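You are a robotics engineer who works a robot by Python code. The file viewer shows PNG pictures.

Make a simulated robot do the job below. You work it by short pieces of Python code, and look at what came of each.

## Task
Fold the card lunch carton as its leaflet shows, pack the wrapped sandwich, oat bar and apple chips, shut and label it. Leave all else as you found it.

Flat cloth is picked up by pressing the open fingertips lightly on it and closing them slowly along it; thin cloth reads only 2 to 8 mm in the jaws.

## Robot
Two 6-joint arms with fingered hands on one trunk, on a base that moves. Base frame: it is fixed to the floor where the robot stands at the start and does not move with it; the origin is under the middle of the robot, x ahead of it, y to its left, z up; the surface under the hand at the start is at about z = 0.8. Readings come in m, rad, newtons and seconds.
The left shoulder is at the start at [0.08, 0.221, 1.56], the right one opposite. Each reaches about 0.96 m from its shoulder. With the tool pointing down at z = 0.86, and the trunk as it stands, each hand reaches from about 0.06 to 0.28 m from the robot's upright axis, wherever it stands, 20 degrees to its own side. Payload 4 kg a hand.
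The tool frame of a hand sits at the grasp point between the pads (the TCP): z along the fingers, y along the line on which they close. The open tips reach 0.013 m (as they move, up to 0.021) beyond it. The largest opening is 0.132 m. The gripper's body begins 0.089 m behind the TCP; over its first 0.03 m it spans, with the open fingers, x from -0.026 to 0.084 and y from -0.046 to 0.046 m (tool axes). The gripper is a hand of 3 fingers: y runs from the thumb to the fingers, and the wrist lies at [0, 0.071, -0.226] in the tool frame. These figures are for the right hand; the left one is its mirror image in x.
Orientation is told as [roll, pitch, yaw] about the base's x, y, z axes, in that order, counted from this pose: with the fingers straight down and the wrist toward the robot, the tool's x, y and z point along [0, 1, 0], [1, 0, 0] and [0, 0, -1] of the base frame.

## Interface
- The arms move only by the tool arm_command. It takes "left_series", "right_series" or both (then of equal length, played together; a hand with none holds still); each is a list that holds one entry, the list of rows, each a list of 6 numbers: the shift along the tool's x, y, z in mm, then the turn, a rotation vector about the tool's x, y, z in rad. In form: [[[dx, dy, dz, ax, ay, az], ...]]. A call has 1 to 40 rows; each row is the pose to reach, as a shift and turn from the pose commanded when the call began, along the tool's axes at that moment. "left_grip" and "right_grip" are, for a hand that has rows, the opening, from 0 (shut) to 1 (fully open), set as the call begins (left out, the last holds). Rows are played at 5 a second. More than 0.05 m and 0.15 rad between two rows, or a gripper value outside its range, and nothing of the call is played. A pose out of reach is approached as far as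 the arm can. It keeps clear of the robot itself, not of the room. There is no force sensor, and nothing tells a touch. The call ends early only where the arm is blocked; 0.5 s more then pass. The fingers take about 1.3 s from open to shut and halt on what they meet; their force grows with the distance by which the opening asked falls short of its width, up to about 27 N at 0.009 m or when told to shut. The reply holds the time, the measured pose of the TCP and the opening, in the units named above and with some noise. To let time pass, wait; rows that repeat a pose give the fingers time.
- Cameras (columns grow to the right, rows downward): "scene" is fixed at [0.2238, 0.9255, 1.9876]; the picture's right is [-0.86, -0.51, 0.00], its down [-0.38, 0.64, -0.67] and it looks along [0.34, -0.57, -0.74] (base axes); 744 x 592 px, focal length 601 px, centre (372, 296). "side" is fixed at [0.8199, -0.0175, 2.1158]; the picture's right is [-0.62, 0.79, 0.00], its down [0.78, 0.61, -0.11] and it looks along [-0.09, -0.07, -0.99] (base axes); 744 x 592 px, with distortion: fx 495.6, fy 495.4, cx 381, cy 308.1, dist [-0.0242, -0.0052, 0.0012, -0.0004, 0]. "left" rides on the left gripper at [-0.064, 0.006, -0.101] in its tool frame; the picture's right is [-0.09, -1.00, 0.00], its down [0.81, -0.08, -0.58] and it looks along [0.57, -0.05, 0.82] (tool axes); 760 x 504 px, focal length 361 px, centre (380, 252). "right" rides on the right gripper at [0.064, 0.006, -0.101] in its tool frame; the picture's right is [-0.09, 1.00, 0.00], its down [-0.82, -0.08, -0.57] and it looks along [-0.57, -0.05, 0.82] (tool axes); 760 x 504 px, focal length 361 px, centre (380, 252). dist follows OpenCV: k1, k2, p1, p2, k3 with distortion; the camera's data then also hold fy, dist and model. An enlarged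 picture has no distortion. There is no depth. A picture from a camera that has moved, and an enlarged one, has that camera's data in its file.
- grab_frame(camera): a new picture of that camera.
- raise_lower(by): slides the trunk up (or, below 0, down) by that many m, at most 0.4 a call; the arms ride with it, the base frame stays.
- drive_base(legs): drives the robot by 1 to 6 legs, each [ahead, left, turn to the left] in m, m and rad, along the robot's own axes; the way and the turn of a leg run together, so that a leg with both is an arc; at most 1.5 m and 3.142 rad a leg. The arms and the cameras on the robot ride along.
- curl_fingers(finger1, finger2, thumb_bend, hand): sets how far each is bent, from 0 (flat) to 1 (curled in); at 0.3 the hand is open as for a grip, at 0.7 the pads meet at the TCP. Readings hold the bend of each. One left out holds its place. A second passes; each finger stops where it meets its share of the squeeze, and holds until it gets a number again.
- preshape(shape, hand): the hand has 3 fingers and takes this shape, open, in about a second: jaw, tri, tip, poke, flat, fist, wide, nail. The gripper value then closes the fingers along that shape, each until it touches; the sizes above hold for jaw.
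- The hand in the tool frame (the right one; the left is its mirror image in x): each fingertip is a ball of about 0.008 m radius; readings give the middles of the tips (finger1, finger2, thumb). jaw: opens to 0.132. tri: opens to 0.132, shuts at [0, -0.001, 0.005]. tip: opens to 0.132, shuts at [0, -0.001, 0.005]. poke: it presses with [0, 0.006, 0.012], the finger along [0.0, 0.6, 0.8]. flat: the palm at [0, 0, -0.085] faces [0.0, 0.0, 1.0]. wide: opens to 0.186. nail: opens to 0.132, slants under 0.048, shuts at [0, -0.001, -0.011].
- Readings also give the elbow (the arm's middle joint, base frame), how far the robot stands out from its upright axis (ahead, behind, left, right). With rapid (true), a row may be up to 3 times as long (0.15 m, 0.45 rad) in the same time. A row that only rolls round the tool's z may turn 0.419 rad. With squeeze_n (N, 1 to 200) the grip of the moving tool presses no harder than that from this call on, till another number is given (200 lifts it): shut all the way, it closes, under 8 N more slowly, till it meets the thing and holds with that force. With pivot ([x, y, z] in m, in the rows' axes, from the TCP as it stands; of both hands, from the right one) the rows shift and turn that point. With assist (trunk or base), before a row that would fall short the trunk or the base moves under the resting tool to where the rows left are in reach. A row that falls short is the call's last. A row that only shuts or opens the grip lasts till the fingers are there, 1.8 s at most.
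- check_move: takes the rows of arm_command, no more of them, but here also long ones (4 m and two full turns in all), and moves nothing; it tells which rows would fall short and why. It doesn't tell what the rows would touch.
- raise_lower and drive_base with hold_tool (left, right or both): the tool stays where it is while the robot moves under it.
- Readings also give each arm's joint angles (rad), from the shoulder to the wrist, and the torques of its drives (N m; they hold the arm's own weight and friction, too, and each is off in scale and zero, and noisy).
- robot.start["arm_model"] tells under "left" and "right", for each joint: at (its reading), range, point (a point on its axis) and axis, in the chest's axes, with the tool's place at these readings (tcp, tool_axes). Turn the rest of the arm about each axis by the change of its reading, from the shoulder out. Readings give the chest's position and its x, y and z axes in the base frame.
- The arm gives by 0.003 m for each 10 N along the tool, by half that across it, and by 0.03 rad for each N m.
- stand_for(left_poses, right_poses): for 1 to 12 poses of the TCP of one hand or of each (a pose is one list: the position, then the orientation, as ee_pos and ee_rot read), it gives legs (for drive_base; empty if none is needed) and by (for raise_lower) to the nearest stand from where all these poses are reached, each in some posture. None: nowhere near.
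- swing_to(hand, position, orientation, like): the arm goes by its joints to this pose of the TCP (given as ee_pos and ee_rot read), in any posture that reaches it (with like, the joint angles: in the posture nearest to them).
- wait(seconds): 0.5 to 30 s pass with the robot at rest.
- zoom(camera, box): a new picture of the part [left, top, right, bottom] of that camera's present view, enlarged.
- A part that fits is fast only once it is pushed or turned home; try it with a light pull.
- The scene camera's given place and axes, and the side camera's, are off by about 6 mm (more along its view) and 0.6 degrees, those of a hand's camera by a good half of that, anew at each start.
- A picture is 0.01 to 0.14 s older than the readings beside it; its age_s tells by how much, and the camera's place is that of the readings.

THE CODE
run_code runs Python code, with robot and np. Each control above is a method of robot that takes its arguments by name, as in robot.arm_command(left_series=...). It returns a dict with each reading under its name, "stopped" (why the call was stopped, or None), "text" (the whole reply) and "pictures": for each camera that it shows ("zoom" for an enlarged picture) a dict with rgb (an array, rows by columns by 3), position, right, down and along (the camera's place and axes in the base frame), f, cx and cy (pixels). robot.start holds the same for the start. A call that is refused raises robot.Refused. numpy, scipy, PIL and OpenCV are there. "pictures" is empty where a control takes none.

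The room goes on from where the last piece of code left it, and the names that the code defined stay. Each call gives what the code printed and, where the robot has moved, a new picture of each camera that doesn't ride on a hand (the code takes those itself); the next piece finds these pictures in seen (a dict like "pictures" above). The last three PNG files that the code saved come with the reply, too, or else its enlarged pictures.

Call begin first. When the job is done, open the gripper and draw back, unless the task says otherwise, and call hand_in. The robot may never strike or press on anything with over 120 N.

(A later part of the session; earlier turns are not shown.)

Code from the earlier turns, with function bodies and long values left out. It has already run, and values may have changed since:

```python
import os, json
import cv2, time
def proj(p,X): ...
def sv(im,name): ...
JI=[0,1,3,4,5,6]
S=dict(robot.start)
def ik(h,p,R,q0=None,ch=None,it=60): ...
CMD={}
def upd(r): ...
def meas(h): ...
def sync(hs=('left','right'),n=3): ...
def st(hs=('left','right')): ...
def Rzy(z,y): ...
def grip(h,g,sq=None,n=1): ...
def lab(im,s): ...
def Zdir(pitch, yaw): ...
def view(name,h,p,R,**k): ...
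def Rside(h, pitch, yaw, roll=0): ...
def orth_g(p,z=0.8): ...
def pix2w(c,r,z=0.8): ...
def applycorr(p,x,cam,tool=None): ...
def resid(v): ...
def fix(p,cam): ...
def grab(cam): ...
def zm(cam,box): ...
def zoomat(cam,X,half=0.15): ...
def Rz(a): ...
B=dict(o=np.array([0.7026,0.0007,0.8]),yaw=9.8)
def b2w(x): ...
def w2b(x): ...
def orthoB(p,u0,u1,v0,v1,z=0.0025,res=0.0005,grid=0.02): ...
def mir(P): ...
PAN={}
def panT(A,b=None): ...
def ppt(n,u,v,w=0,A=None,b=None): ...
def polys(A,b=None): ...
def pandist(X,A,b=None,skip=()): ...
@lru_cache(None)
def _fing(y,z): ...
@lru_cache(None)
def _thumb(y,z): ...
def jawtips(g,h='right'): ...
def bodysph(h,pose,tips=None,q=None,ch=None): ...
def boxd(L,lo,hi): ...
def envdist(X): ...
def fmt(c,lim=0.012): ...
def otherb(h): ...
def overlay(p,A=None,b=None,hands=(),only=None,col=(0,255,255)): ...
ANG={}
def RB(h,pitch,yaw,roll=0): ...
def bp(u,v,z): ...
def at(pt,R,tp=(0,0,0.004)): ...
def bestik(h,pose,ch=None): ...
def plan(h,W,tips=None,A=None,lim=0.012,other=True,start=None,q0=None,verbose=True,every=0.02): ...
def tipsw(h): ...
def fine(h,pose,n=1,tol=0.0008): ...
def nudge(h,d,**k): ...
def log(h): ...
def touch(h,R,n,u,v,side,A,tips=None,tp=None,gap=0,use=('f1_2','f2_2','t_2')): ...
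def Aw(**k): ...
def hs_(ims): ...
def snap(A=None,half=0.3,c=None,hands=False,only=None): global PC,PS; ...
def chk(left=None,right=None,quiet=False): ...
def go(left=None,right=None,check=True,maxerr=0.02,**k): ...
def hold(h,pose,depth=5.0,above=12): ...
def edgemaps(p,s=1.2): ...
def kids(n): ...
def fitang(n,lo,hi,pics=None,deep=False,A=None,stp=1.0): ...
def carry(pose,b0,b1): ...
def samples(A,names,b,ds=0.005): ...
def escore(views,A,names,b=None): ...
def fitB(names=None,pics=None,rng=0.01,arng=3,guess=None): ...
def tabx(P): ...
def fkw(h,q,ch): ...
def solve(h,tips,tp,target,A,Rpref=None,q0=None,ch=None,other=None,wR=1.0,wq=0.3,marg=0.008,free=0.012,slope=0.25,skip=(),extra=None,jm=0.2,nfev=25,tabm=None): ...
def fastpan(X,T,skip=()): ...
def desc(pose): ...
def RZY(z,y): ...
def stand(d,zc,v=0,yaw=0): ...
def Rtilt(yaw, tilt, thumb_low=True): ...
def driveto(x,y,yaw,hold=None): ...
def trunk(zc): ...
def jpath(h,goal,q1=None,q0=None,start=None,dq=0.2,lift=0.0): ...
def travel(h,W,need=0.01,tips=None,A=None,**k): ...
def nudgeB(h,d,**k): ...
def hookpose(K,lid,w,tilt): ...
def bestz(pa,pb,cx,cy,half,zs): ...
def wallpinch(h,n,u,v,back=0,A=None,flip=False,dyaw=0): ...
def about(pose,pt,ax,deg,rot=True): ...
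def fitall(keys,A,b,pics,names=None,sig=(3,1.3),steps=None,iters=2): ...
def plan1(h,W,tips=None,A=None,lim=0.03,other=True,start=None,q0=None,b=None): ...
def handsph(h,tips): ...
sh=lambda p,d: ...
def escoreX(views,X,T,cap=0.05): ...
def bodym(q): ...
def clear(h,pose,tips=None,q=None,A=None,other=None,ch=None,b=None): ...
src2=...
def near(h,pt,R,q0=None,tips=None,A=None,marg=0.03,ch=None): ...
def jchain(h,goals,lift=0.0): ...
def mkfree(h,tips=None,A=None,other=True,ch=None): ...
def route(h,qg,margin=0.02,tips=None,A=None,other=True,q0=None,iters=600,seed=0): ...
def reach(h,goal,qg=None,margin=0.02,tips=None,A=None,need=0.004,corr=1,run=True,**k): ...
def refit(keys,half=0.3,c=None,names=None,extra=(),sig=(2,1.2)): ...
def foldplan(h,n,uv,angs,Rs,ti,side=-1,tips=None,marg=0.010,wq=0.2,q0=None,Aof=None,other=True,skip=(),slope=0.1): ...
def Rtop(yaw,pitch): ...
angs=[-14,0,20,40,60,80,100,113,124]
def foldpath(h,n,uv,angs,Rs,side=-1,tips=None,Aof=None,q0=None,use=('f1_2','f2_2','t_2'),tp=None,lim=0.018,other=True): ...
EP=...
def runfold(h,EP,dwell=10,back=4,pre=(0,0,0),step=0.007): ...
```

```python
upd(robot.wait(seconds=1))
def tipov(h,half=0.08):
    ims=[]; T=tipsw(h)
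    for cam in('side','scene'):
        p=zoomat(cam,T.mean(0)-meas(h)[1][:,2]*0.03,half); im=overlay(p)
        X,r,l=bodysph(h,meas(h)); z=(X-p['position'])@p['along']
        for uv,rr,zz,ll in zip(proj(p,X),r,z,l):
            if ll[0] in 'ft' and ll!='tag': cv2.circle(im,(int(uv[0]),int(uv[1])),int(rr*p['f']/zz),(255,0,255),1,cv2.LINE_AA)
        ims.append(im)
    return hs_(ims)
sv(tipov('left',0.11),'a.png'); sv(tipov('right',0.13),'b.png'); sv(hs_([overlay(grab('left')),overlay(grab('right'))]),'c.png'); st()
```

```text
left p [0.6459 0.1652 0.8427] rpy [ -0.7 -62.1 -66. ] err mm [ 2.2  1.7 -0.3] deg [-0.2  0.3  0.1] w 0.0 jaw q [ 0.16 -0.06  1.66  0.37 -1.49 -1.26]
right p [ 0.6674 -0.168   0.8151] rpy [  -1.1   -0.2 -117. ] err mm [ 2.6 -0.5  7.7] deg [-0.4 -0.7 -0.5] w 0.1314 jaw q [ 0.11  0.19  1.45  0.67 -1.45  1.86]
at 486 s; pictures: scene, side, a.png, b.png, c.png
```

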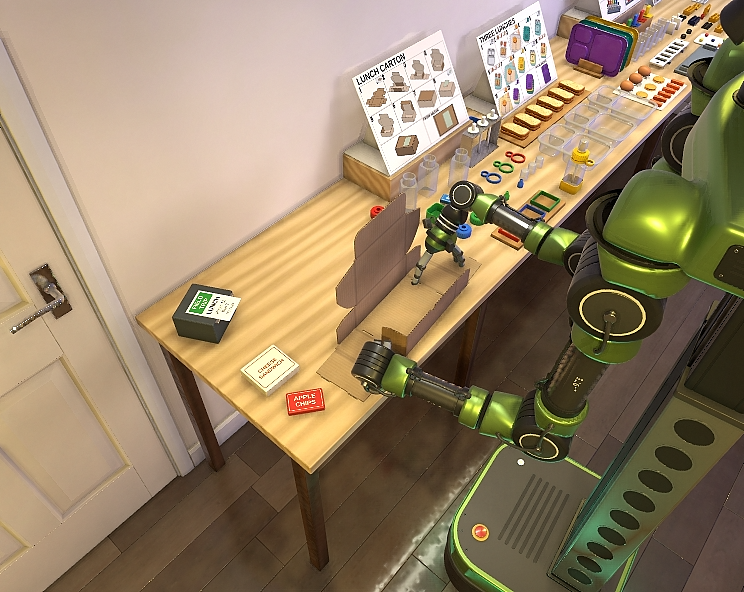

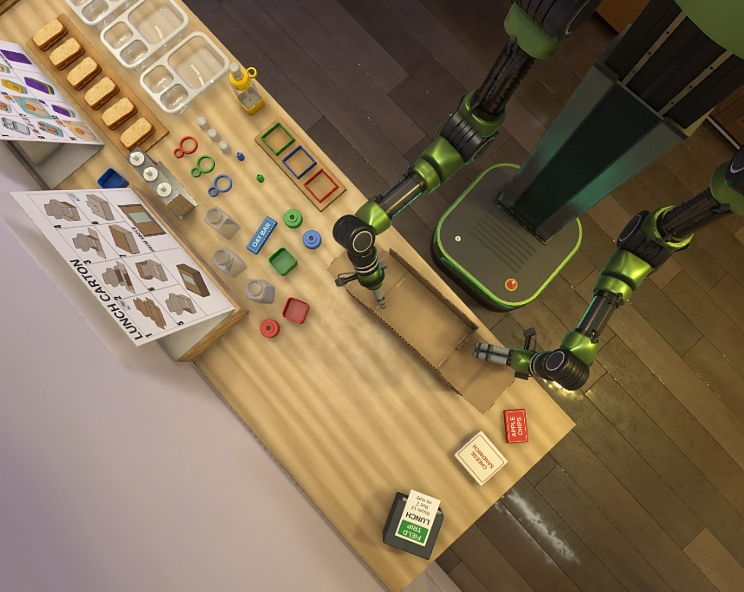

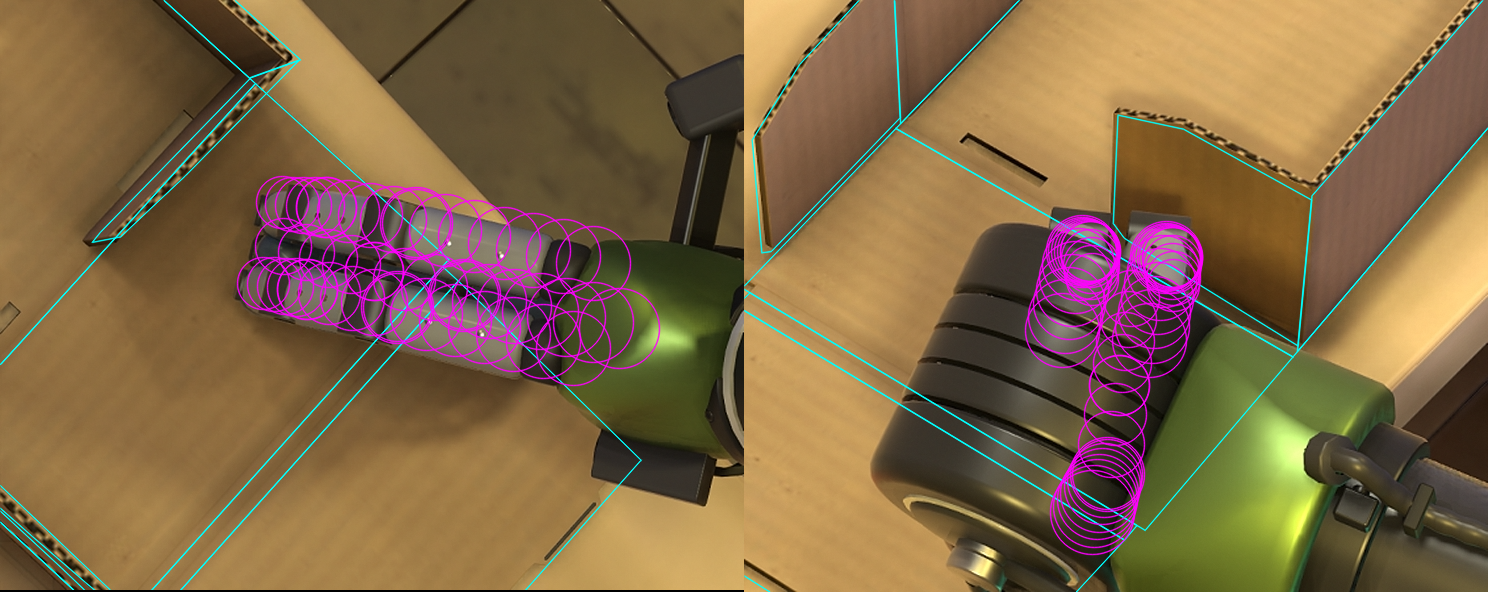

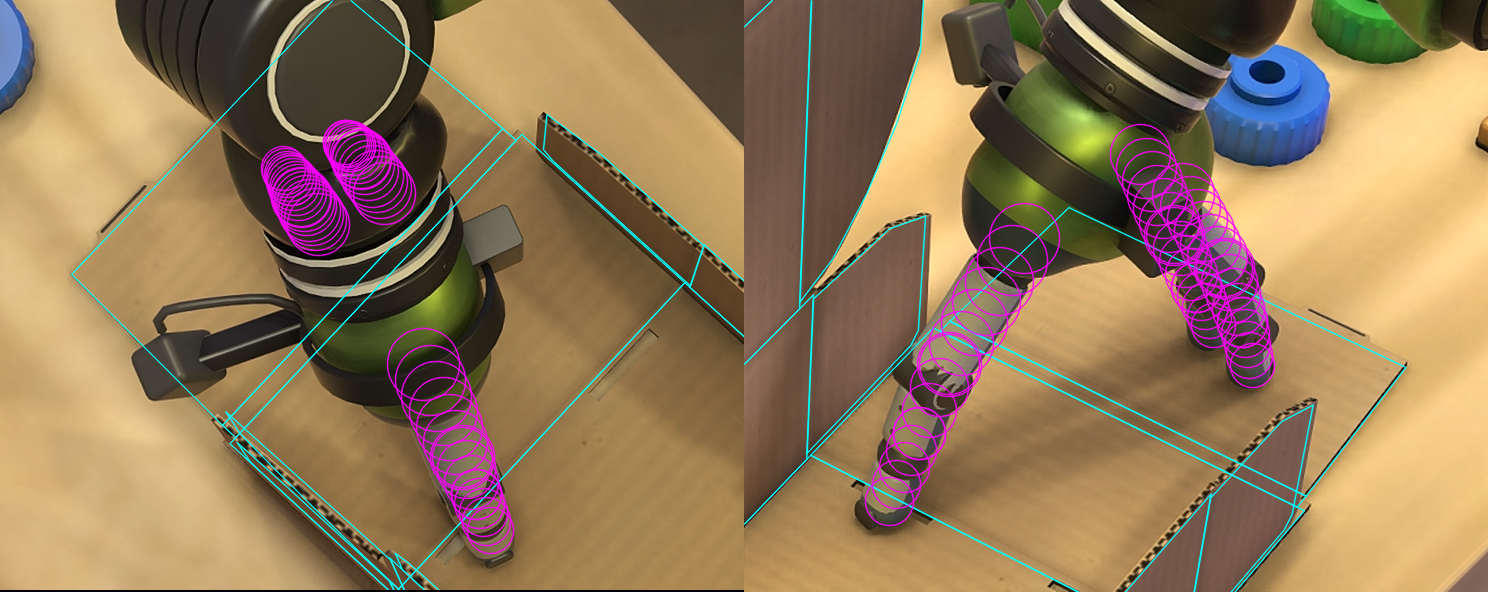

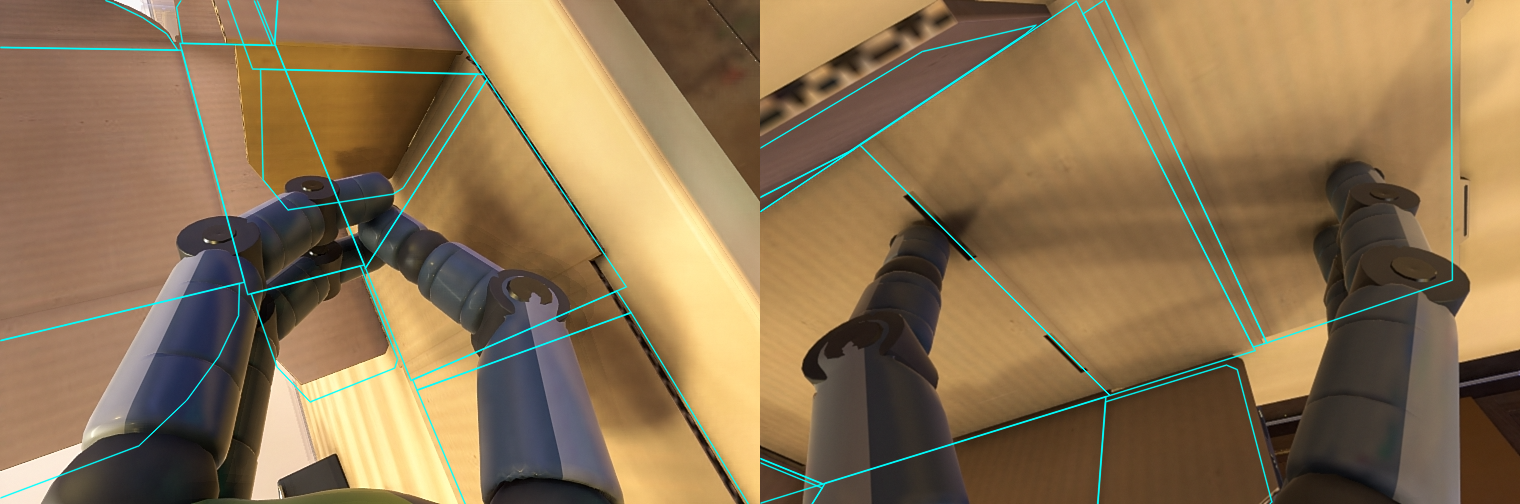

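```python
ims=[]
for cam in('side','scene'):
    a=orthoB(zoomat(cam,bp(0,190,0),0.16),-0.09,0.09,0.08,0.30,res=0.0004); b=orthoB(zoomat(cam,bp(0,-190,0),0.16),-0.09,0.09,-0.30,-0.08,res=0.0004)
    ims.append(hs_([a,b]))
sv(np.vstack(ims),'a.png')
sv(hs_([orthoB(grab('left'),-0.09,0.09,0.08,0.30,res=0.0004),orthoB(grab('right'),-0.09,0.09,-0.30,-0.08,res=0.0004)]),'b.png')
```

```text
at 486 s; pictures: a.png, b.png
```

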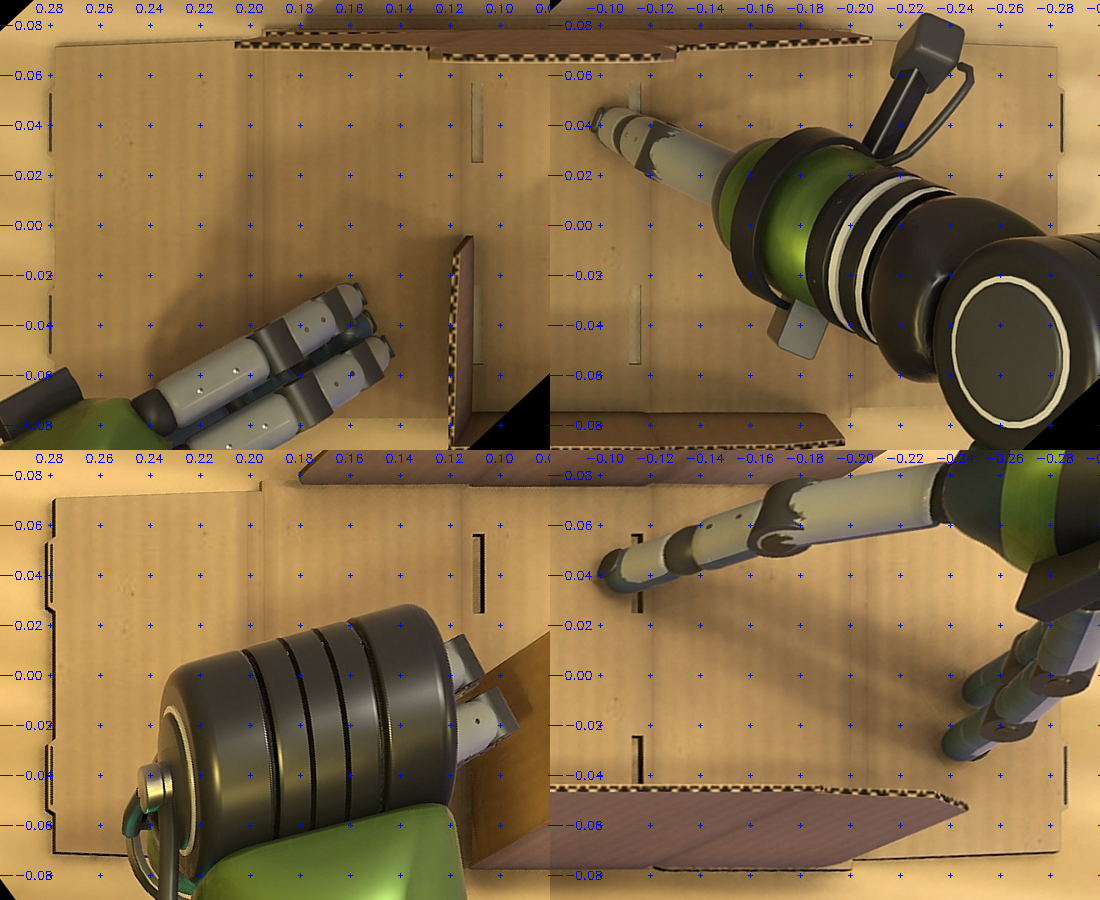

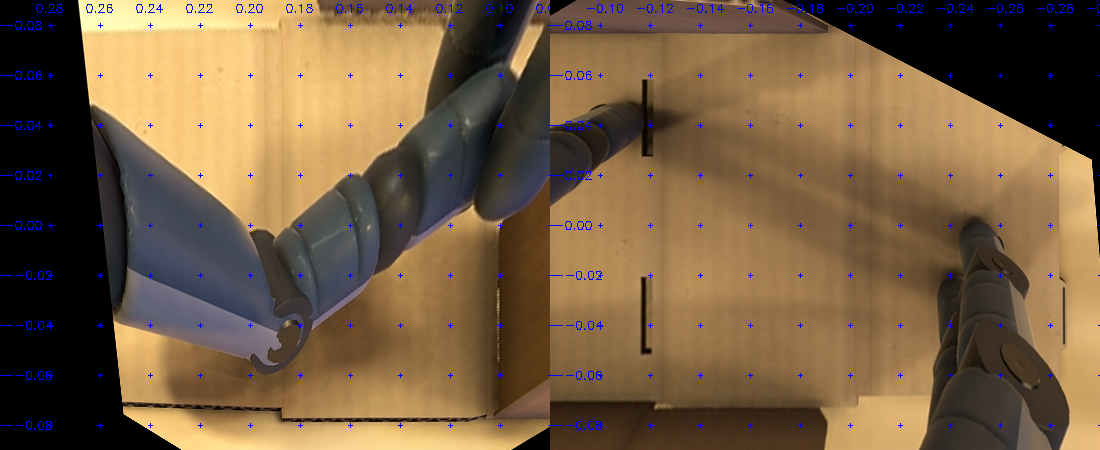

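```python
B['o']=bp(0.5,-2.5,0)
for s,n in((1,'L'),(-1,'R')):
    f=(lambda P:P) if s>0 else mir
    PAN['S'+n]=('base',(0,117.3*s),(s,0),f([(-77,117.3),(-77,197.3),(77,197.3),(77,117.3)]))
    PAN['p'+n]=('S'+n,(0,197.3*s),(s,0),f([(-74,197.3),(-74,203.3),(74,203.3),(74,197.3)]))
    PAN['i'+n]=('p'+n,(0,203.3*s),(s,0),f([(-74,203.3),(-71,280.6),(71,280.6),(74,203.3)]))
    PAN['eF'+n]=('F',(0,114.7*s),(s,0),f([(-80,114.7),(-80,183),(-84,187),(-138,187),(-150,163),(-153,114.7)]))
    PAN['eK'+n]=('K',(0,114.7*s),(s,0),f([(80,114.7),(80,183),(84,187),(139,187),(151,163),(154,114.7)]))
PAN['base']=(None,None,None,[(-77,-117.3),(77,-117.3),(77,117.3),(-77,117.3)])
PAN['F']=('base',(-77,0),(0,1),[(-77,-114.7),(-156,-114.7),(-156,114.7),(-77,114.7)])
PAN['K']=('base',(77,0),(0,-1),[(77,-114.7),(156,-114.7),(156,114.7),(77,114.7)])
exec(src2); ANG['eFL']=91
def mirpose(pose):
    M=Rz(B['yaw'])@np.diag([1,-1,1.])@Rz(B['yaw']).T
    return (B['o']+M@(pose[0]-B['o']), M@pose[1]@np.diag([-1,1,1.]))
def jt(h,g):
    t=np.array(jawtips(g)); 
    if h=='left': t[:,0]*=-1
    return t.tolist()
def sidehold(h,tu,tv,g=0.85,yaw=-20,A=None,ch=None):
    s=1 if h=='left' else -1; tips=jt(h,g); n='L' if s>0 else 'R'
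    R=RB(h,90,-yaw*s); pose=at(bp(tu,tv*s,10.3),R,tips[2]); q,e,m=bestik(h,pose,ch)
    print(h,'hold e%.0f m%.2f'%(e*1000,m),np.round(w2b(np.array(tips)@pose[1].T+pose[0])*1000).tolist(),np.round(q[JI],1),fmt(clear(h,pose,tips,q,A,None,ch),0.025))
    return pose,q
HL,qL=sidehold('left',22,143,yaw=-22)
go(left=sh(CMD['left'],[-5,30,25]),quiet=True); 
W=reach('left',near('left',bp(-10,230,110),HL[1],q0=qL,tips=jt('left',0.85)),corr=0)
grip('left',0.85)
reach('left',sh(HL,[0,0,30]),qL,corr=0)
hold('left',HL,depth=6)
nudge('right',[0,0,14],quiet=True); sync('right',1)
go(right=sh(CMD['right'],[-5,-8,20]),quiet=True)
reach('right',near('right',bp(-40,-260,120),RB('right',70,0)),corr=0)
grip('right',0.0,sq=15)
snap(False,c=bp(0,0,50)); refit(['x','y','yaw','F','K','eFL'])
```

```text
left hold e0 m0.58 [[-15.0, 267.0, 9.0], [-38.0, 258.0, 9.0], [22.0, 143.0, 10.0]] [ 0.   0.2  1.5  0.7 -1.4  1.9] iL:-1(f1_2) SL:-1(t_2) table:1(f1_2) base:17(t_2)
l e0 m0.32 dq0.09 [ 0.1  0.2  1.7  0.7 -1.7  2. ] 
left grip 0.85 [[-0.0119, 0.0638, 0.006], [0.0125, 0.063, 0.0063], [0.0001, -0.0644, 0.0042]] [0.36, 0.36, 0.36] 0.1122 None
l e0 m0.34 dq0.03 [ 0.   0.2  1.6  0.7 -1.5  1.9] iL:28(f1_2) SL:29(t_2)
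left p [0.6868 0.2068 0.8271] rpy [-1.000e-01 -4.000e-01  1.073e+02] err mm [-0.8 -2.   0.8] deg [ 0.4  0.  -0. ] w 0.1122 jaw q [ 0.04  0.17  1.52  0.65 -1.45  1.9 ]
cmd z 8.3 meas 16.1 tips [[-14.5, 265.8, 11.7], [-37.5, 256.9, 11.8], [22.0, 141.9, 11.4]] tq [ 1.18  6.66  3.23 -0.29  0.7  -0.31]
r e0 m0.30 dq0.05 [ 0.4 -0.1  2.   0.8 -1.7  1.4] wR:27(cam) iR:28(f2_2)
right grip 0.0 [[0.0121, 0.0052, 0.0049], [-0.0125, 0.0042, 0.0051], [0.0, -0.0029, 0.0032]] [0.71, 0.71, 0.7] 0.0001 None
score 21.9 [0.675  0.0076 0.8   ] yaw -4.6 [0 0] {'F': np.float64(87.5), 'K': np.float64(88.9), 'eFL': np.float64(90.1)}
at 512 s; pictures: scene, side, s.png
```

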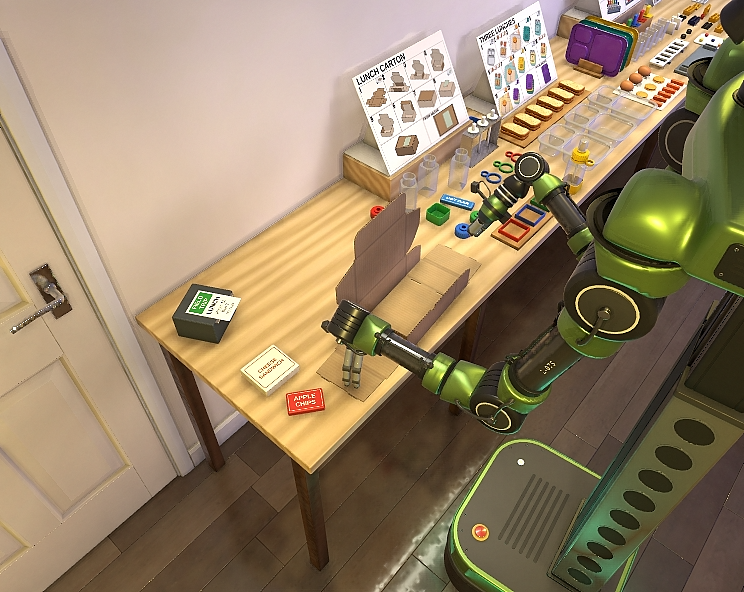

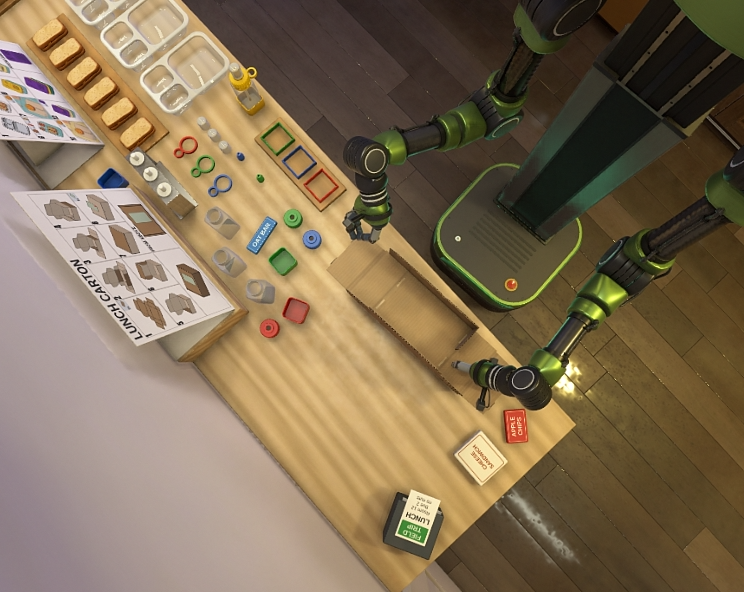

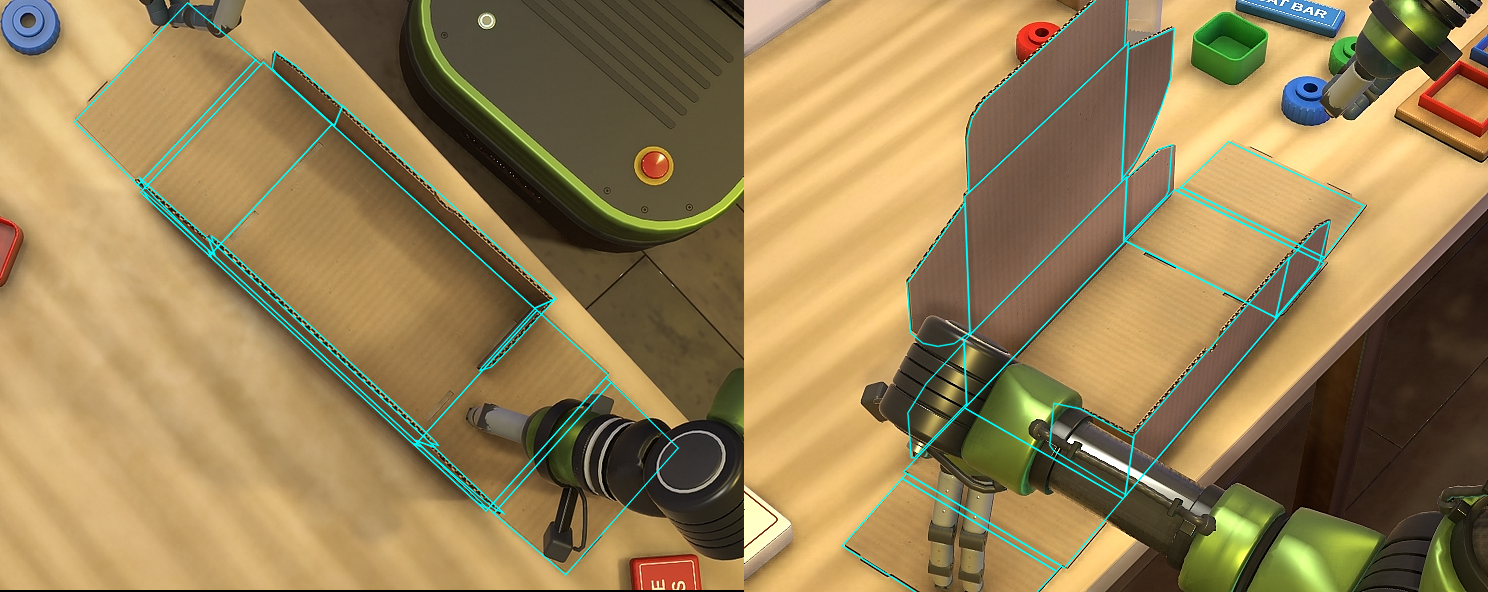

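```python
B['o']=np.array([0.6738,0.0066,0.8]); ANG['F']=89
angsE=[-10,0,20,40,60,80,100,113,124]
EP=foldpath('right','eFR',[(-117,-164)]*5+[(-117,-170),(-117,-174),(-117,-175),(-117,-175)],angsE,[Rtop(-y,28) for y in [-52,-52,-53,-57,-62,-70,-78,-83,-88]])
runfold('right',EP,pre=(-8,-8,0),back=4)
snap(False,c=bp(0,0,50)); ANG['eFR']=fitang('eFR',70,115); snap(c=bp(0,0,50))
```

```text
-10 e0 m0.54 p[-110 -163   41] z[ 0.54  0.7  -0.47] y[0.29 0.37 0.88] [ 0.4 -0.3  1.9  0.4 -1.5 -1.3] eFR:-0(f2_2) | rest 3(f2_1)
0 e0 m0.54 p[-101 -168   41] z[ 0.54  0.7  -0.47] y[0.29 0.37 0.88] [ 0.4 -0.3  1.9  0.4 -1.5 -1.3] eFR:-0(f2_2) table:17(t_0) | rest 4(f2_1)
20 e0 m0.52 p[ -80 -171   41] z[ 0.53  0.71 -0.47] y[0.28 0.37 0.88] [ 0.4 -0.2  1.8  0.4 -1.5 -1.3] eFR:0(f2_2) table:18(t_0) | rest 6(f2_1)
40 e0 m0.50 p[ -60 -166   42] z[ 0.48  0.74 -0.47] y[0.26 0.39 0.88] [ 0.3 -0.1  1.7  0.4 -1.5 -1.3] eFR:-0(f2_2) table:18(t_0) | rest 8(f2_1)
60 e0 m0.48 p[ -43 -153   42] z[ 0.41  0.78 -0.47] y[0.22 0.41 0.88] [ 0.3 -0.1  1.7  0.4 -1.5 -1.4] eFR:0(f2_2) iR:16(t_0) pR:16(t_0) SR:17(t_0) | rest 8(f2_1)
80 e0 m0.45 p[ -27 -142   42] z[ 0.3   0.83 -0.47] y[0.16 0.44 0.88] [ 0.3  0.   1.6  0.4 -1.6 -1.5] eFR:0(f1_2) SR:16(t_0) pR:16(t_0) iR:17(t_0) | rest 8(f1_1)
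100 e0 m0.43 p[ -18 -124   42] z[ 0.18  0.86 -0.47] y[0.1  0.46 0.88] [ 0.2  0.1  1.5  0.4 -1.6 -1.6] eFR:0(f1_2) SR:16(t_0) | rest 8(f1_1)
113 e0 m0.42 p[ -16 -112   42] z[ 0.11  0.88 -0.47] y[0.06 0.47 0.88] [ 0.2  0.2  1.4  0.4 -1.6 -1.6] eFR:-0(f1_2) SR:16(t_0) | rest 7(f1_1)
124 e0 m0.40 p[ -18 -101   42] z[ 0.03  0.88 -0.47] y[0.02 0.47 0.88] [ 0.2  0.2  1.4  0.4 -1.6 -1.7] eFR:-0(f1_2) SR:16(t_0) | rest 7(f1_1)
r e0 m0.19 dq0.08 [ 0.4 -0.3  1.9  0.4 -1.5 -1.3] eFR:17(f2_2) body:19(elbow) table:22(t_1)
right p [ 0.5428 -0.1566  0.8395] rpy [ -0.4 -62.2  47.9] err mm [ 0.3 -1.8 -1.3] deg [ 0.  -0.3  0.2] w 0.0001 jaw q [ 0.41 -0.3   1.88  0.37 -1.47 -1.32]
right p [ 0.6455 -0.0942  0.8414] rpy [  0.5 -62.1  82.8] err mm [-2.2 -1.9 -1. ] deg [ 0.1  0.2 -0.1] w 0.0001 jaw q [ 0.17  0.18  1.39  0.38 -1.61 -1.68]
eFR = 98.0 score 3.27 next 2.45
at 539 s; pictures: scene, side, s1.png, s.png
```

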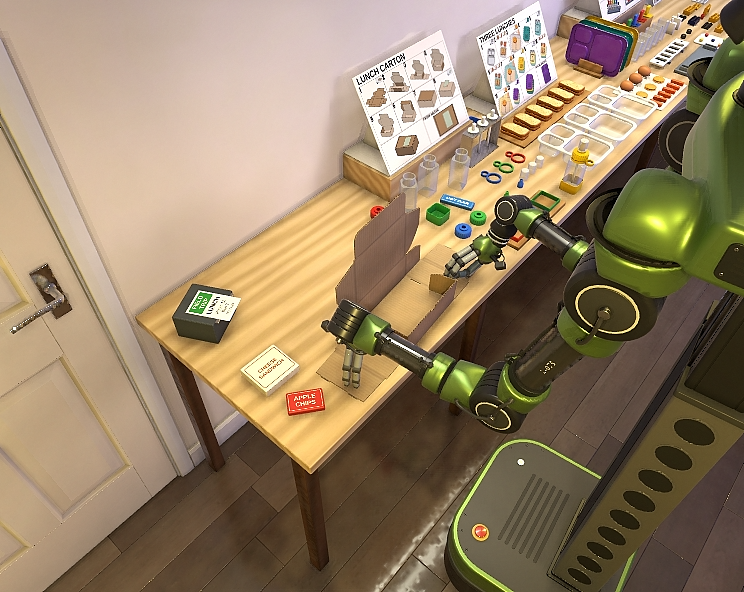

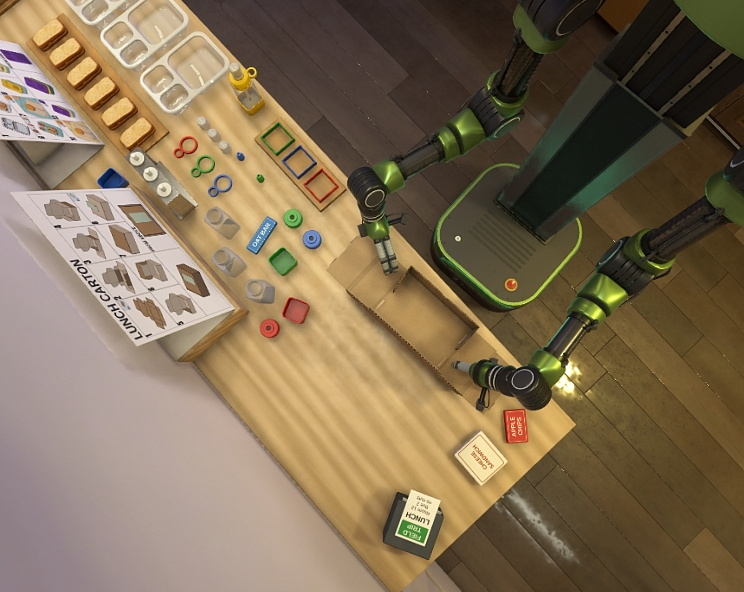

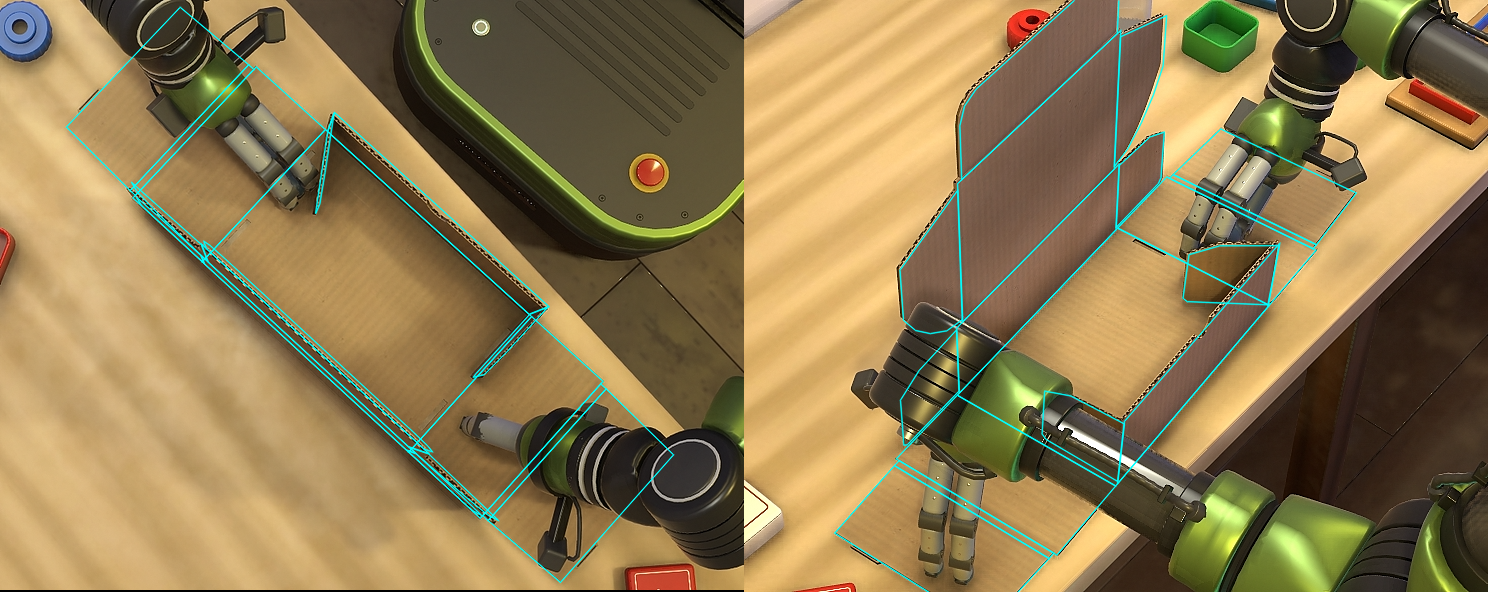

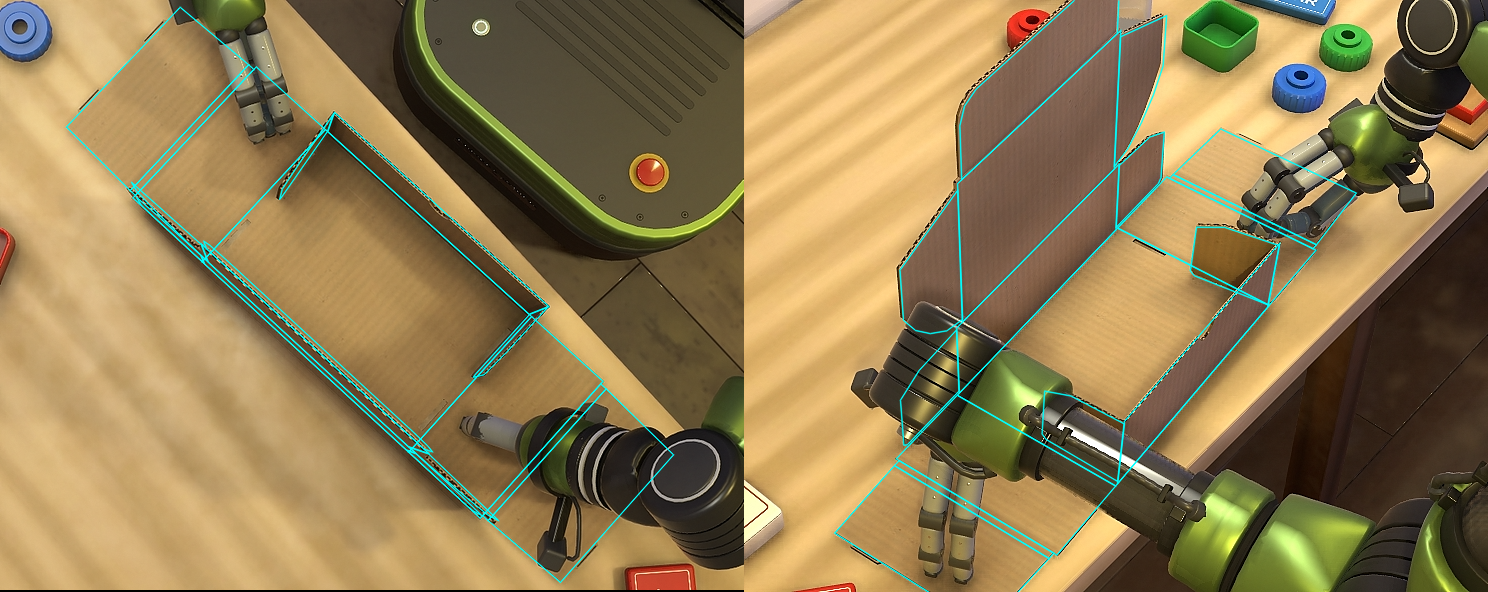

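```python
angsK=[-10,0,20,40,60,80,100,112,120]
def backear(h,yaws=(92,92,92,92,92,92,90,88,86),pitch=28):
    s=1 if h=='left' else -1
    return foldpath(h,'eK'+('L' if s>0 else 'R'),[(113,170*s)]*5+[(113,172*s),(113,174*s),(113,175*s),(113,175*s)],angsK,[Rtop(-y*s,pitch) for y in yaws])
_S=dict(S)
for d in(0.54,0.44):
    c,C=stand(d,1.42,0.0); S['chest position']=c; S['chest axes']=C.T; print('d',d)
    EP=backear('right',(108,108,105,100,96,92,90,88,86))
    print('left hold',bestik('left',CMD['left'])[1:])
S.update(_S)
```

```text
d 0.54
-10 e38 m0.40 p[ 110 -169   36] z[-0.27  0.84 -0.47] y[-0.15  0.45  0.88] [ 0.2  0.8  0.4  0.3 -1.4 -2.1] eKR:-0(f1_1) bot1:4(wrist) table:13(t_0) redcup:14(palm) | rest -0(f1_1)
0 e31 m0.40 p[ 100 -174   37] z[-0.27  0.84 -0.47] y[-0.15  0.45  0.88] [ 0.2  0.8  0.4  0.3 -1.4 -2.1] eKR:0(f1_2) bot1:8(wrist) table:13(t_0) | rest 1(f1_1)
20 e7 m0.28 p[  79 -177   37] z[-0.23  0.85 -0.47] y[-0.12  0.45  0.88] [ 0.2  0.8  0.3  0.3 -1.3 -2.1] eKR:0(f1_2) table:14(t_0) | rest 3(f1_1)
40 e0 m0.54 p[  57 -172   37] z[-0.15  0.87 -0.47] y[-0.08  0.46  0.88] [ 0.2  0.6  0.7  0.4 -1.5 -2. ] eKR:-0(f1_2) iR:12(t_0) table:14(t_0) pR:17(t_1) | rest 5(f1_1)
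60 e0 m0.48 p[  38 -159   38] z[-0.09  0.88 -0.47] y[-0.05  0.47  0.88] [ 0.2  0.5  1.   0.4 -1.5 -1.9] eKR:-0(f1_2) iR:12(t_0) table:14(t_0) pR:15(t_1) SR:16(t_1) | rest 6(f1_1)
80 e0 m0.46 p[  24 -140   38] z[-0.03  0.88 -0.47] y[-0.02  0.47  0.88] [ 0.2  0.4  1.1  0.4 -1.5 -1.8] eKR:-0(f1_2) SR:12(t_0) pR:12(t_0) iR:13(t_0) table:15(t_0) | rest 7(f1_1)
100 e0 m0.47 p[  17 -120   38] z[ 0.    0.88 -0.47] y[0.   0.47 0.88] [ 0.1  0.3  1.2  0.4 -1.5 -1.7] eKR:-0(f2_2) eFR:6(f1_2) SR:12(t_0) table:15(t_0) | rest 7(f2_1)
112 e0 m0.48 p[  16 -109   38] z[ 0.03  0.88 -0.47] y[0.02 0.47 0.88] [ 0.1  0.3  1.2  0.4 -1.5 -1.7] eKR:0(f2_2) eFR:1(f1_2) SR:12(t_0) table:15(t_0) | rest 7(f2_1)
120 e0 m0.49 p[  18 -102   38] z[ 0.06  0.88 -0.47] y[0.03 0.47 0.88] [ 0.1  0.3  1.2  0.4 -1.5 -1.6] eKR:0(f2_2) eFR:1(f1_1) SR:12(t_0) table:15(t_0) | rest 7(f2_1)
left hold (1.171758311854722e-06, 0.5730825319768018)
d 0.44
-10 e0 m0.43 p[ 110 -169   36] z[-0.27  0.84 -0.47] y[-0.15  0.45  0.88] [ 0.2  0.5  0.9  0.3 -1.6 -2.1] eKR:-0(f1_1) bot1:4(wrist) table:13(t_0) redcup:14(palm) | rest -0(f1_1)
0 e0 m0.40 p[ 100 -174   37] z[-0.27  0.84 -0.47] y[-0.15  0.45  0.88] [ 0.2  0.4  1.   0.3 -1.6 -2.1] eKR:0(f1_2) bot1:8(wrist) table:13(t_0) | rest 1(f1_1)
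20 e0 m0.36 p[  79 -177   37] z[-0.23  0.85 -0.47] y[-0.12  0.45  0.88] [ 0.2  0.3  1.1  0.3 -1.6 -2.1] eKR:0(f1_2) table:14(t_0) | rest 3(f1_1)
40 e0 m0.34 p[  57 -172   37] z[-0.15  0.87 -0.47] y[-0.08  0.46  0.88] [ 0.2  0.2  1.3  0.3 -1.7 -2. ] eKR:-0(f1_2) iR:12(t_0) table:14(t_0) pR:17(t_1) | rest 5(f1_1)
60 e0 m0.34 p[  38 -159   38] z[-0.09  0.88 -0.47] y[-0.05  0.47  0.88] [ 0.2  0.1  1.4  0.4 -1.7 -1.9] eKR:-0(f1_2) iR:12(t_0) table:14(t_0) pR:15(t_1) SR:16(t_1) | rest 6(f1_1)
80 e0 m0.36 p[  24 -140   38] z[-0.03  0.88 -0.47] y[-0.02  0.47  0.88] [ 0.2  0.1  1.5  0.4 -1.7 -1.8] eKR:-0(f1_2) SR:12(t_0) pR:12(t_0) iR:13(t_0) table:15(t_0) | rest 7(f1_1)
100 e0 m0.38 p[  17 -120   38] z[ 0.    0.88 -0.47] y[0.   0.47 0.88] [ 0.2  0.   1.5  0.4 -1.6 -1.7] eKR:-0(f2_2) eFR:6(f1_2) SR:12(t_0) table:15(t_0) | rest 7(f2_1)
112 e0 m0.40 p[  16 -109   38] z[ 0.03  0.88 -0.47] y[0.02 0.47 0.88] [ 0.1 -0.   1.6  0.4 -1.6 -1.7] eKR:0(f2_2) eFR:1(f1_2) SR:12(t_0) table:15(t_0) | rest 7(f2_1)
120 e0 m0.42 p[  18 -102   38] z[ 0.06  0.88 -0.47] y[0.03 0.47 0.88] [ 0.1 -0.   1.6  0.4 -1.6 -1.6] eKR:0(f2_2) eFR:1(f1_1) SR:12(t_0) table:15(t_0) | rest 7(f2_1)
left hold (2.3173818601921218e-07, 0.5249357354687731)
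at 539 s; pictures: none, as the robot has not moved
```

```python
go(right=sh(CMD['right'],[0,-30,25]),quiet=True)
reach('right',near('right',bp(-60,-270,130),Rtop(75,30)),corr=0)
nudge('left',[0,0,14],quiet=True); sync('left',1); nudge('left',[0,0,10],quiet=True)
c=bp(-440,10,0); driveto(c[0],c[1],B['yaw'],hold='both'); st()
hold('left',HL,depth=6)
def backear(h,yaws=(90,90,90,90,90,90,90,89,88),pitch=28):
    s=1 if h=='left' else -1
    return foldpath(h,'eK'+('L' if s>0 else 'R'),[(116,168*s)]*5+[(116,168*s),(116,167*s),(116,166*s),(116,165*s)],angsK,[Rtop(-y*s,pitch) for y in yaws])
EP=backear('right')
```

```text
r e0 m0.30 dq0.04 [ 0.6  0.   1.8  0.4 -1.7 -1.8] 
drive None [0.2345, 0.0463, -0.088]
left p [0.6874 0.2064 0.8331] rpy [  0.2  -0.3 107.5] err mm [-0.1  0.   0. ] deg [-0. -0. -0.] w 0.1106 jaw q [ 0.1  -0.13  1.87  0.66 -1.53  1.9 ]
right p [ 0.5887 -0.2622  0.9324] rpy [-25.1 -59.4  86.9] err mm [-0.1  0.   0. ] deg [ 0.  -0.  -0.1] w 0.0001 jaw q [ 0.79 -0.23  2.08  0.45 -1.79 -1.94]
left p [0.6873 0.2085 0.8268] rpy [-1.000e-01 -1.000e-01  1.071e+02] err mm [0. 0. 0.] deg [0. 0. 0.] w 0.1106 jaw q [ 0.11 -0.13  1.85  0.67 -1.52  1.87]
cmd z 8.3 meas 16.5 tips [[-15.1, 268.2, 12.1], [-37.2, 260.0, 12.6], [22.0, 143.6, 12.2]] tq [ 1.3  -1.39  0.92 -0.52  0.66 -0.12]
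-10 e0 m0.41 p[ 111 -167   39] z[ 0.    0.88 -0.47] y[0.   0.47 0.88] [ 0.2  0.3  1.2  0.4 -1.6 -1.8] eKR:-1(f1_1) table:16(t_0) | rest -1(f1_1)
0 e0 m0.40 p[ 101 -172   40] z[ 0.    0.88 -0.47] y[0.   0.47 0.88] [ 0.3  0.3  1.2  0.4 -1.6 -1.8] eKR:0(f1_1) table:16(t_0) | rest 0(f1_1)
20 e0 m0.37 p[  80 -176   40] z[ 0.    0.88 -0.47] y[0.   0.47 0.88] [ 0.3  0.2  1.3  0.4 -1.6 -1.8] eKR:0(f1_2) iR:15(t_0) table:17(t_0) | rest 1(f1_1)
40 e0 m0.35 p[  59 -172   40] z[ 0.    0.88 -0.47] y[0.   0.47 0.88] [ 0.3  0.2  1.4  0.4 -1.7 -1.8] eKR:0(f1_2) iR:15(t_0) table:17(t_0) | rest 4(f1_1)
60 e0 m0.34 p[  40 -159   41] z[ 0.    0.88 -0.47] y[0.   0.47 0.88] [ 0.3  0.1  1.5  0.4 -1.7 -1.8] eKR:-0(f1_2) iR:15(t_0) table:17(t_0) pR:18(t_0) | rest 6(f1_1)
80 e0 m0.34 p[  28 -140   41] z[ 0.    0.88 -0.47] y[0.   0.47 0.88] [ 0.2  0.1  1.5  0.4 -1.7 -1.8] eKR:0(f1_2) SR:15(t_0) pR:15(t_0) iR:16(t_0) table:18(t_0) | rest 7(f1_1)
100 e0 m0.35 p[  24 -122   41] z[ 0.    0.88 -0.47] y[0.   0.47 0.88] [ 0.2  0.   1.5  0.4 -1.7 -1.7] eKR:0(f2_2) eFR:12(f1_2) SR:15(t_0) table:18(t_0) | rest 7(f2_1)
112 e0 m0.37 p[  25 -113   41] z[ 0.02  0.88 -0.47] y[0.01 0.47 0.88] [ 0.2  0.   1.6  0.4 -1.6 -1.7] eKR:0(f2_2) eFR:10(f1_2) SR:15(t_0) table:18(t_0) | rest 7(f2_1)
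120 e0 m0.38 p[  26 -107   41] z[ 0.03  0.88 -0.47] y[0.02 0.47 0.88] [ 0.2  0.   1.6  0.4 -1.6 -1.7] eKR:0(f2_2) eFR:11(f1_2) SR:15(t_0) table:18(t_0) | rest 7(f2_1)
at 555 s; pictures: scene, side
```

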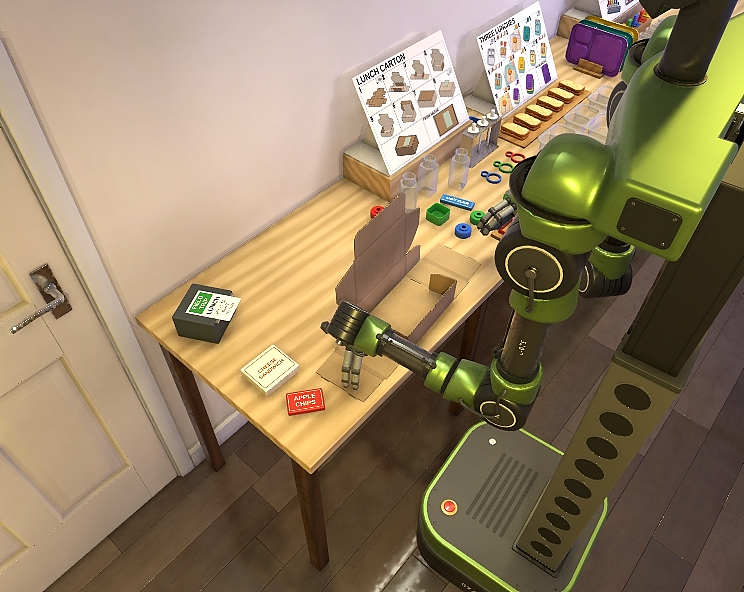

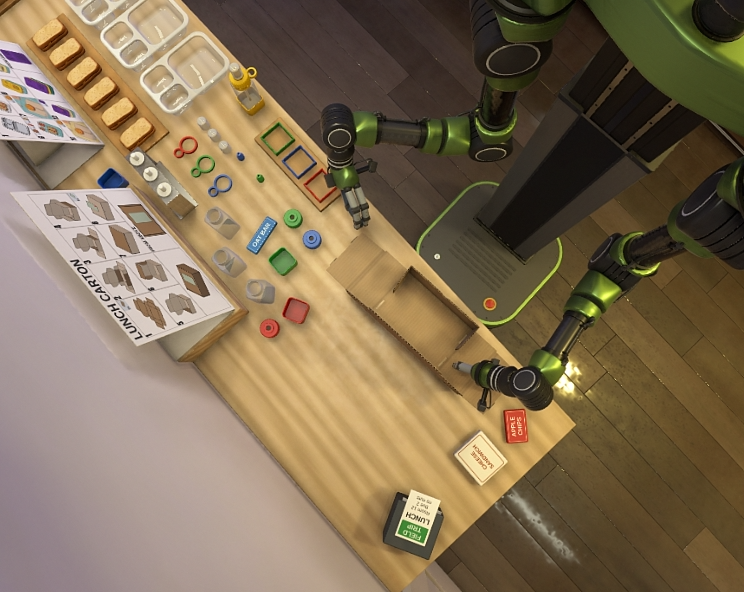

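```python
runfold('right',EP,pre=(0,-38,10),back=4)
snap(False,c=bp(0,0,50)); ANG['eKR']=fitang('eKR',70,115); ANG['K']=fitang('K',80,100,deep=True,stp=0.5); snap(c=bp(0,-60,50),half=0.22)
```

```text
r e0 m0.23 dq0.04 [ 0.3  0.3  1.2  0.4 -1.6 -1.9] eKR:15(f1_2) bot1:23(tag) greencup:25(palm) table:26(t_0)
right p [ 0.7682 -0.207   0.851 ] rpy [  0.2 -61.8  85.5] err mm [ 0.4 -0.5  1.6] deg [-0.2  0.1  0.4] w 0.0001 jaw q [ 0.32  0.33  1.2   0.36 -1.65 -1.89]
right p [ 0.6906 -0.0998  0.844 ] rpy [  0.2 -61.7  83.2] err mm [-0.8  2.4  3. ] deg [-0.3  0.1  0. ] w 0.0001 jaw q [ 0.15  0.01  1.59  0.38 -1.64 -1.67]
eKR = 88.0 score 0.30 next 0.25
K = 94.5 score 6.93 next 4.47
at 584 s; pictures: scene, side, s1.png, s.png
```

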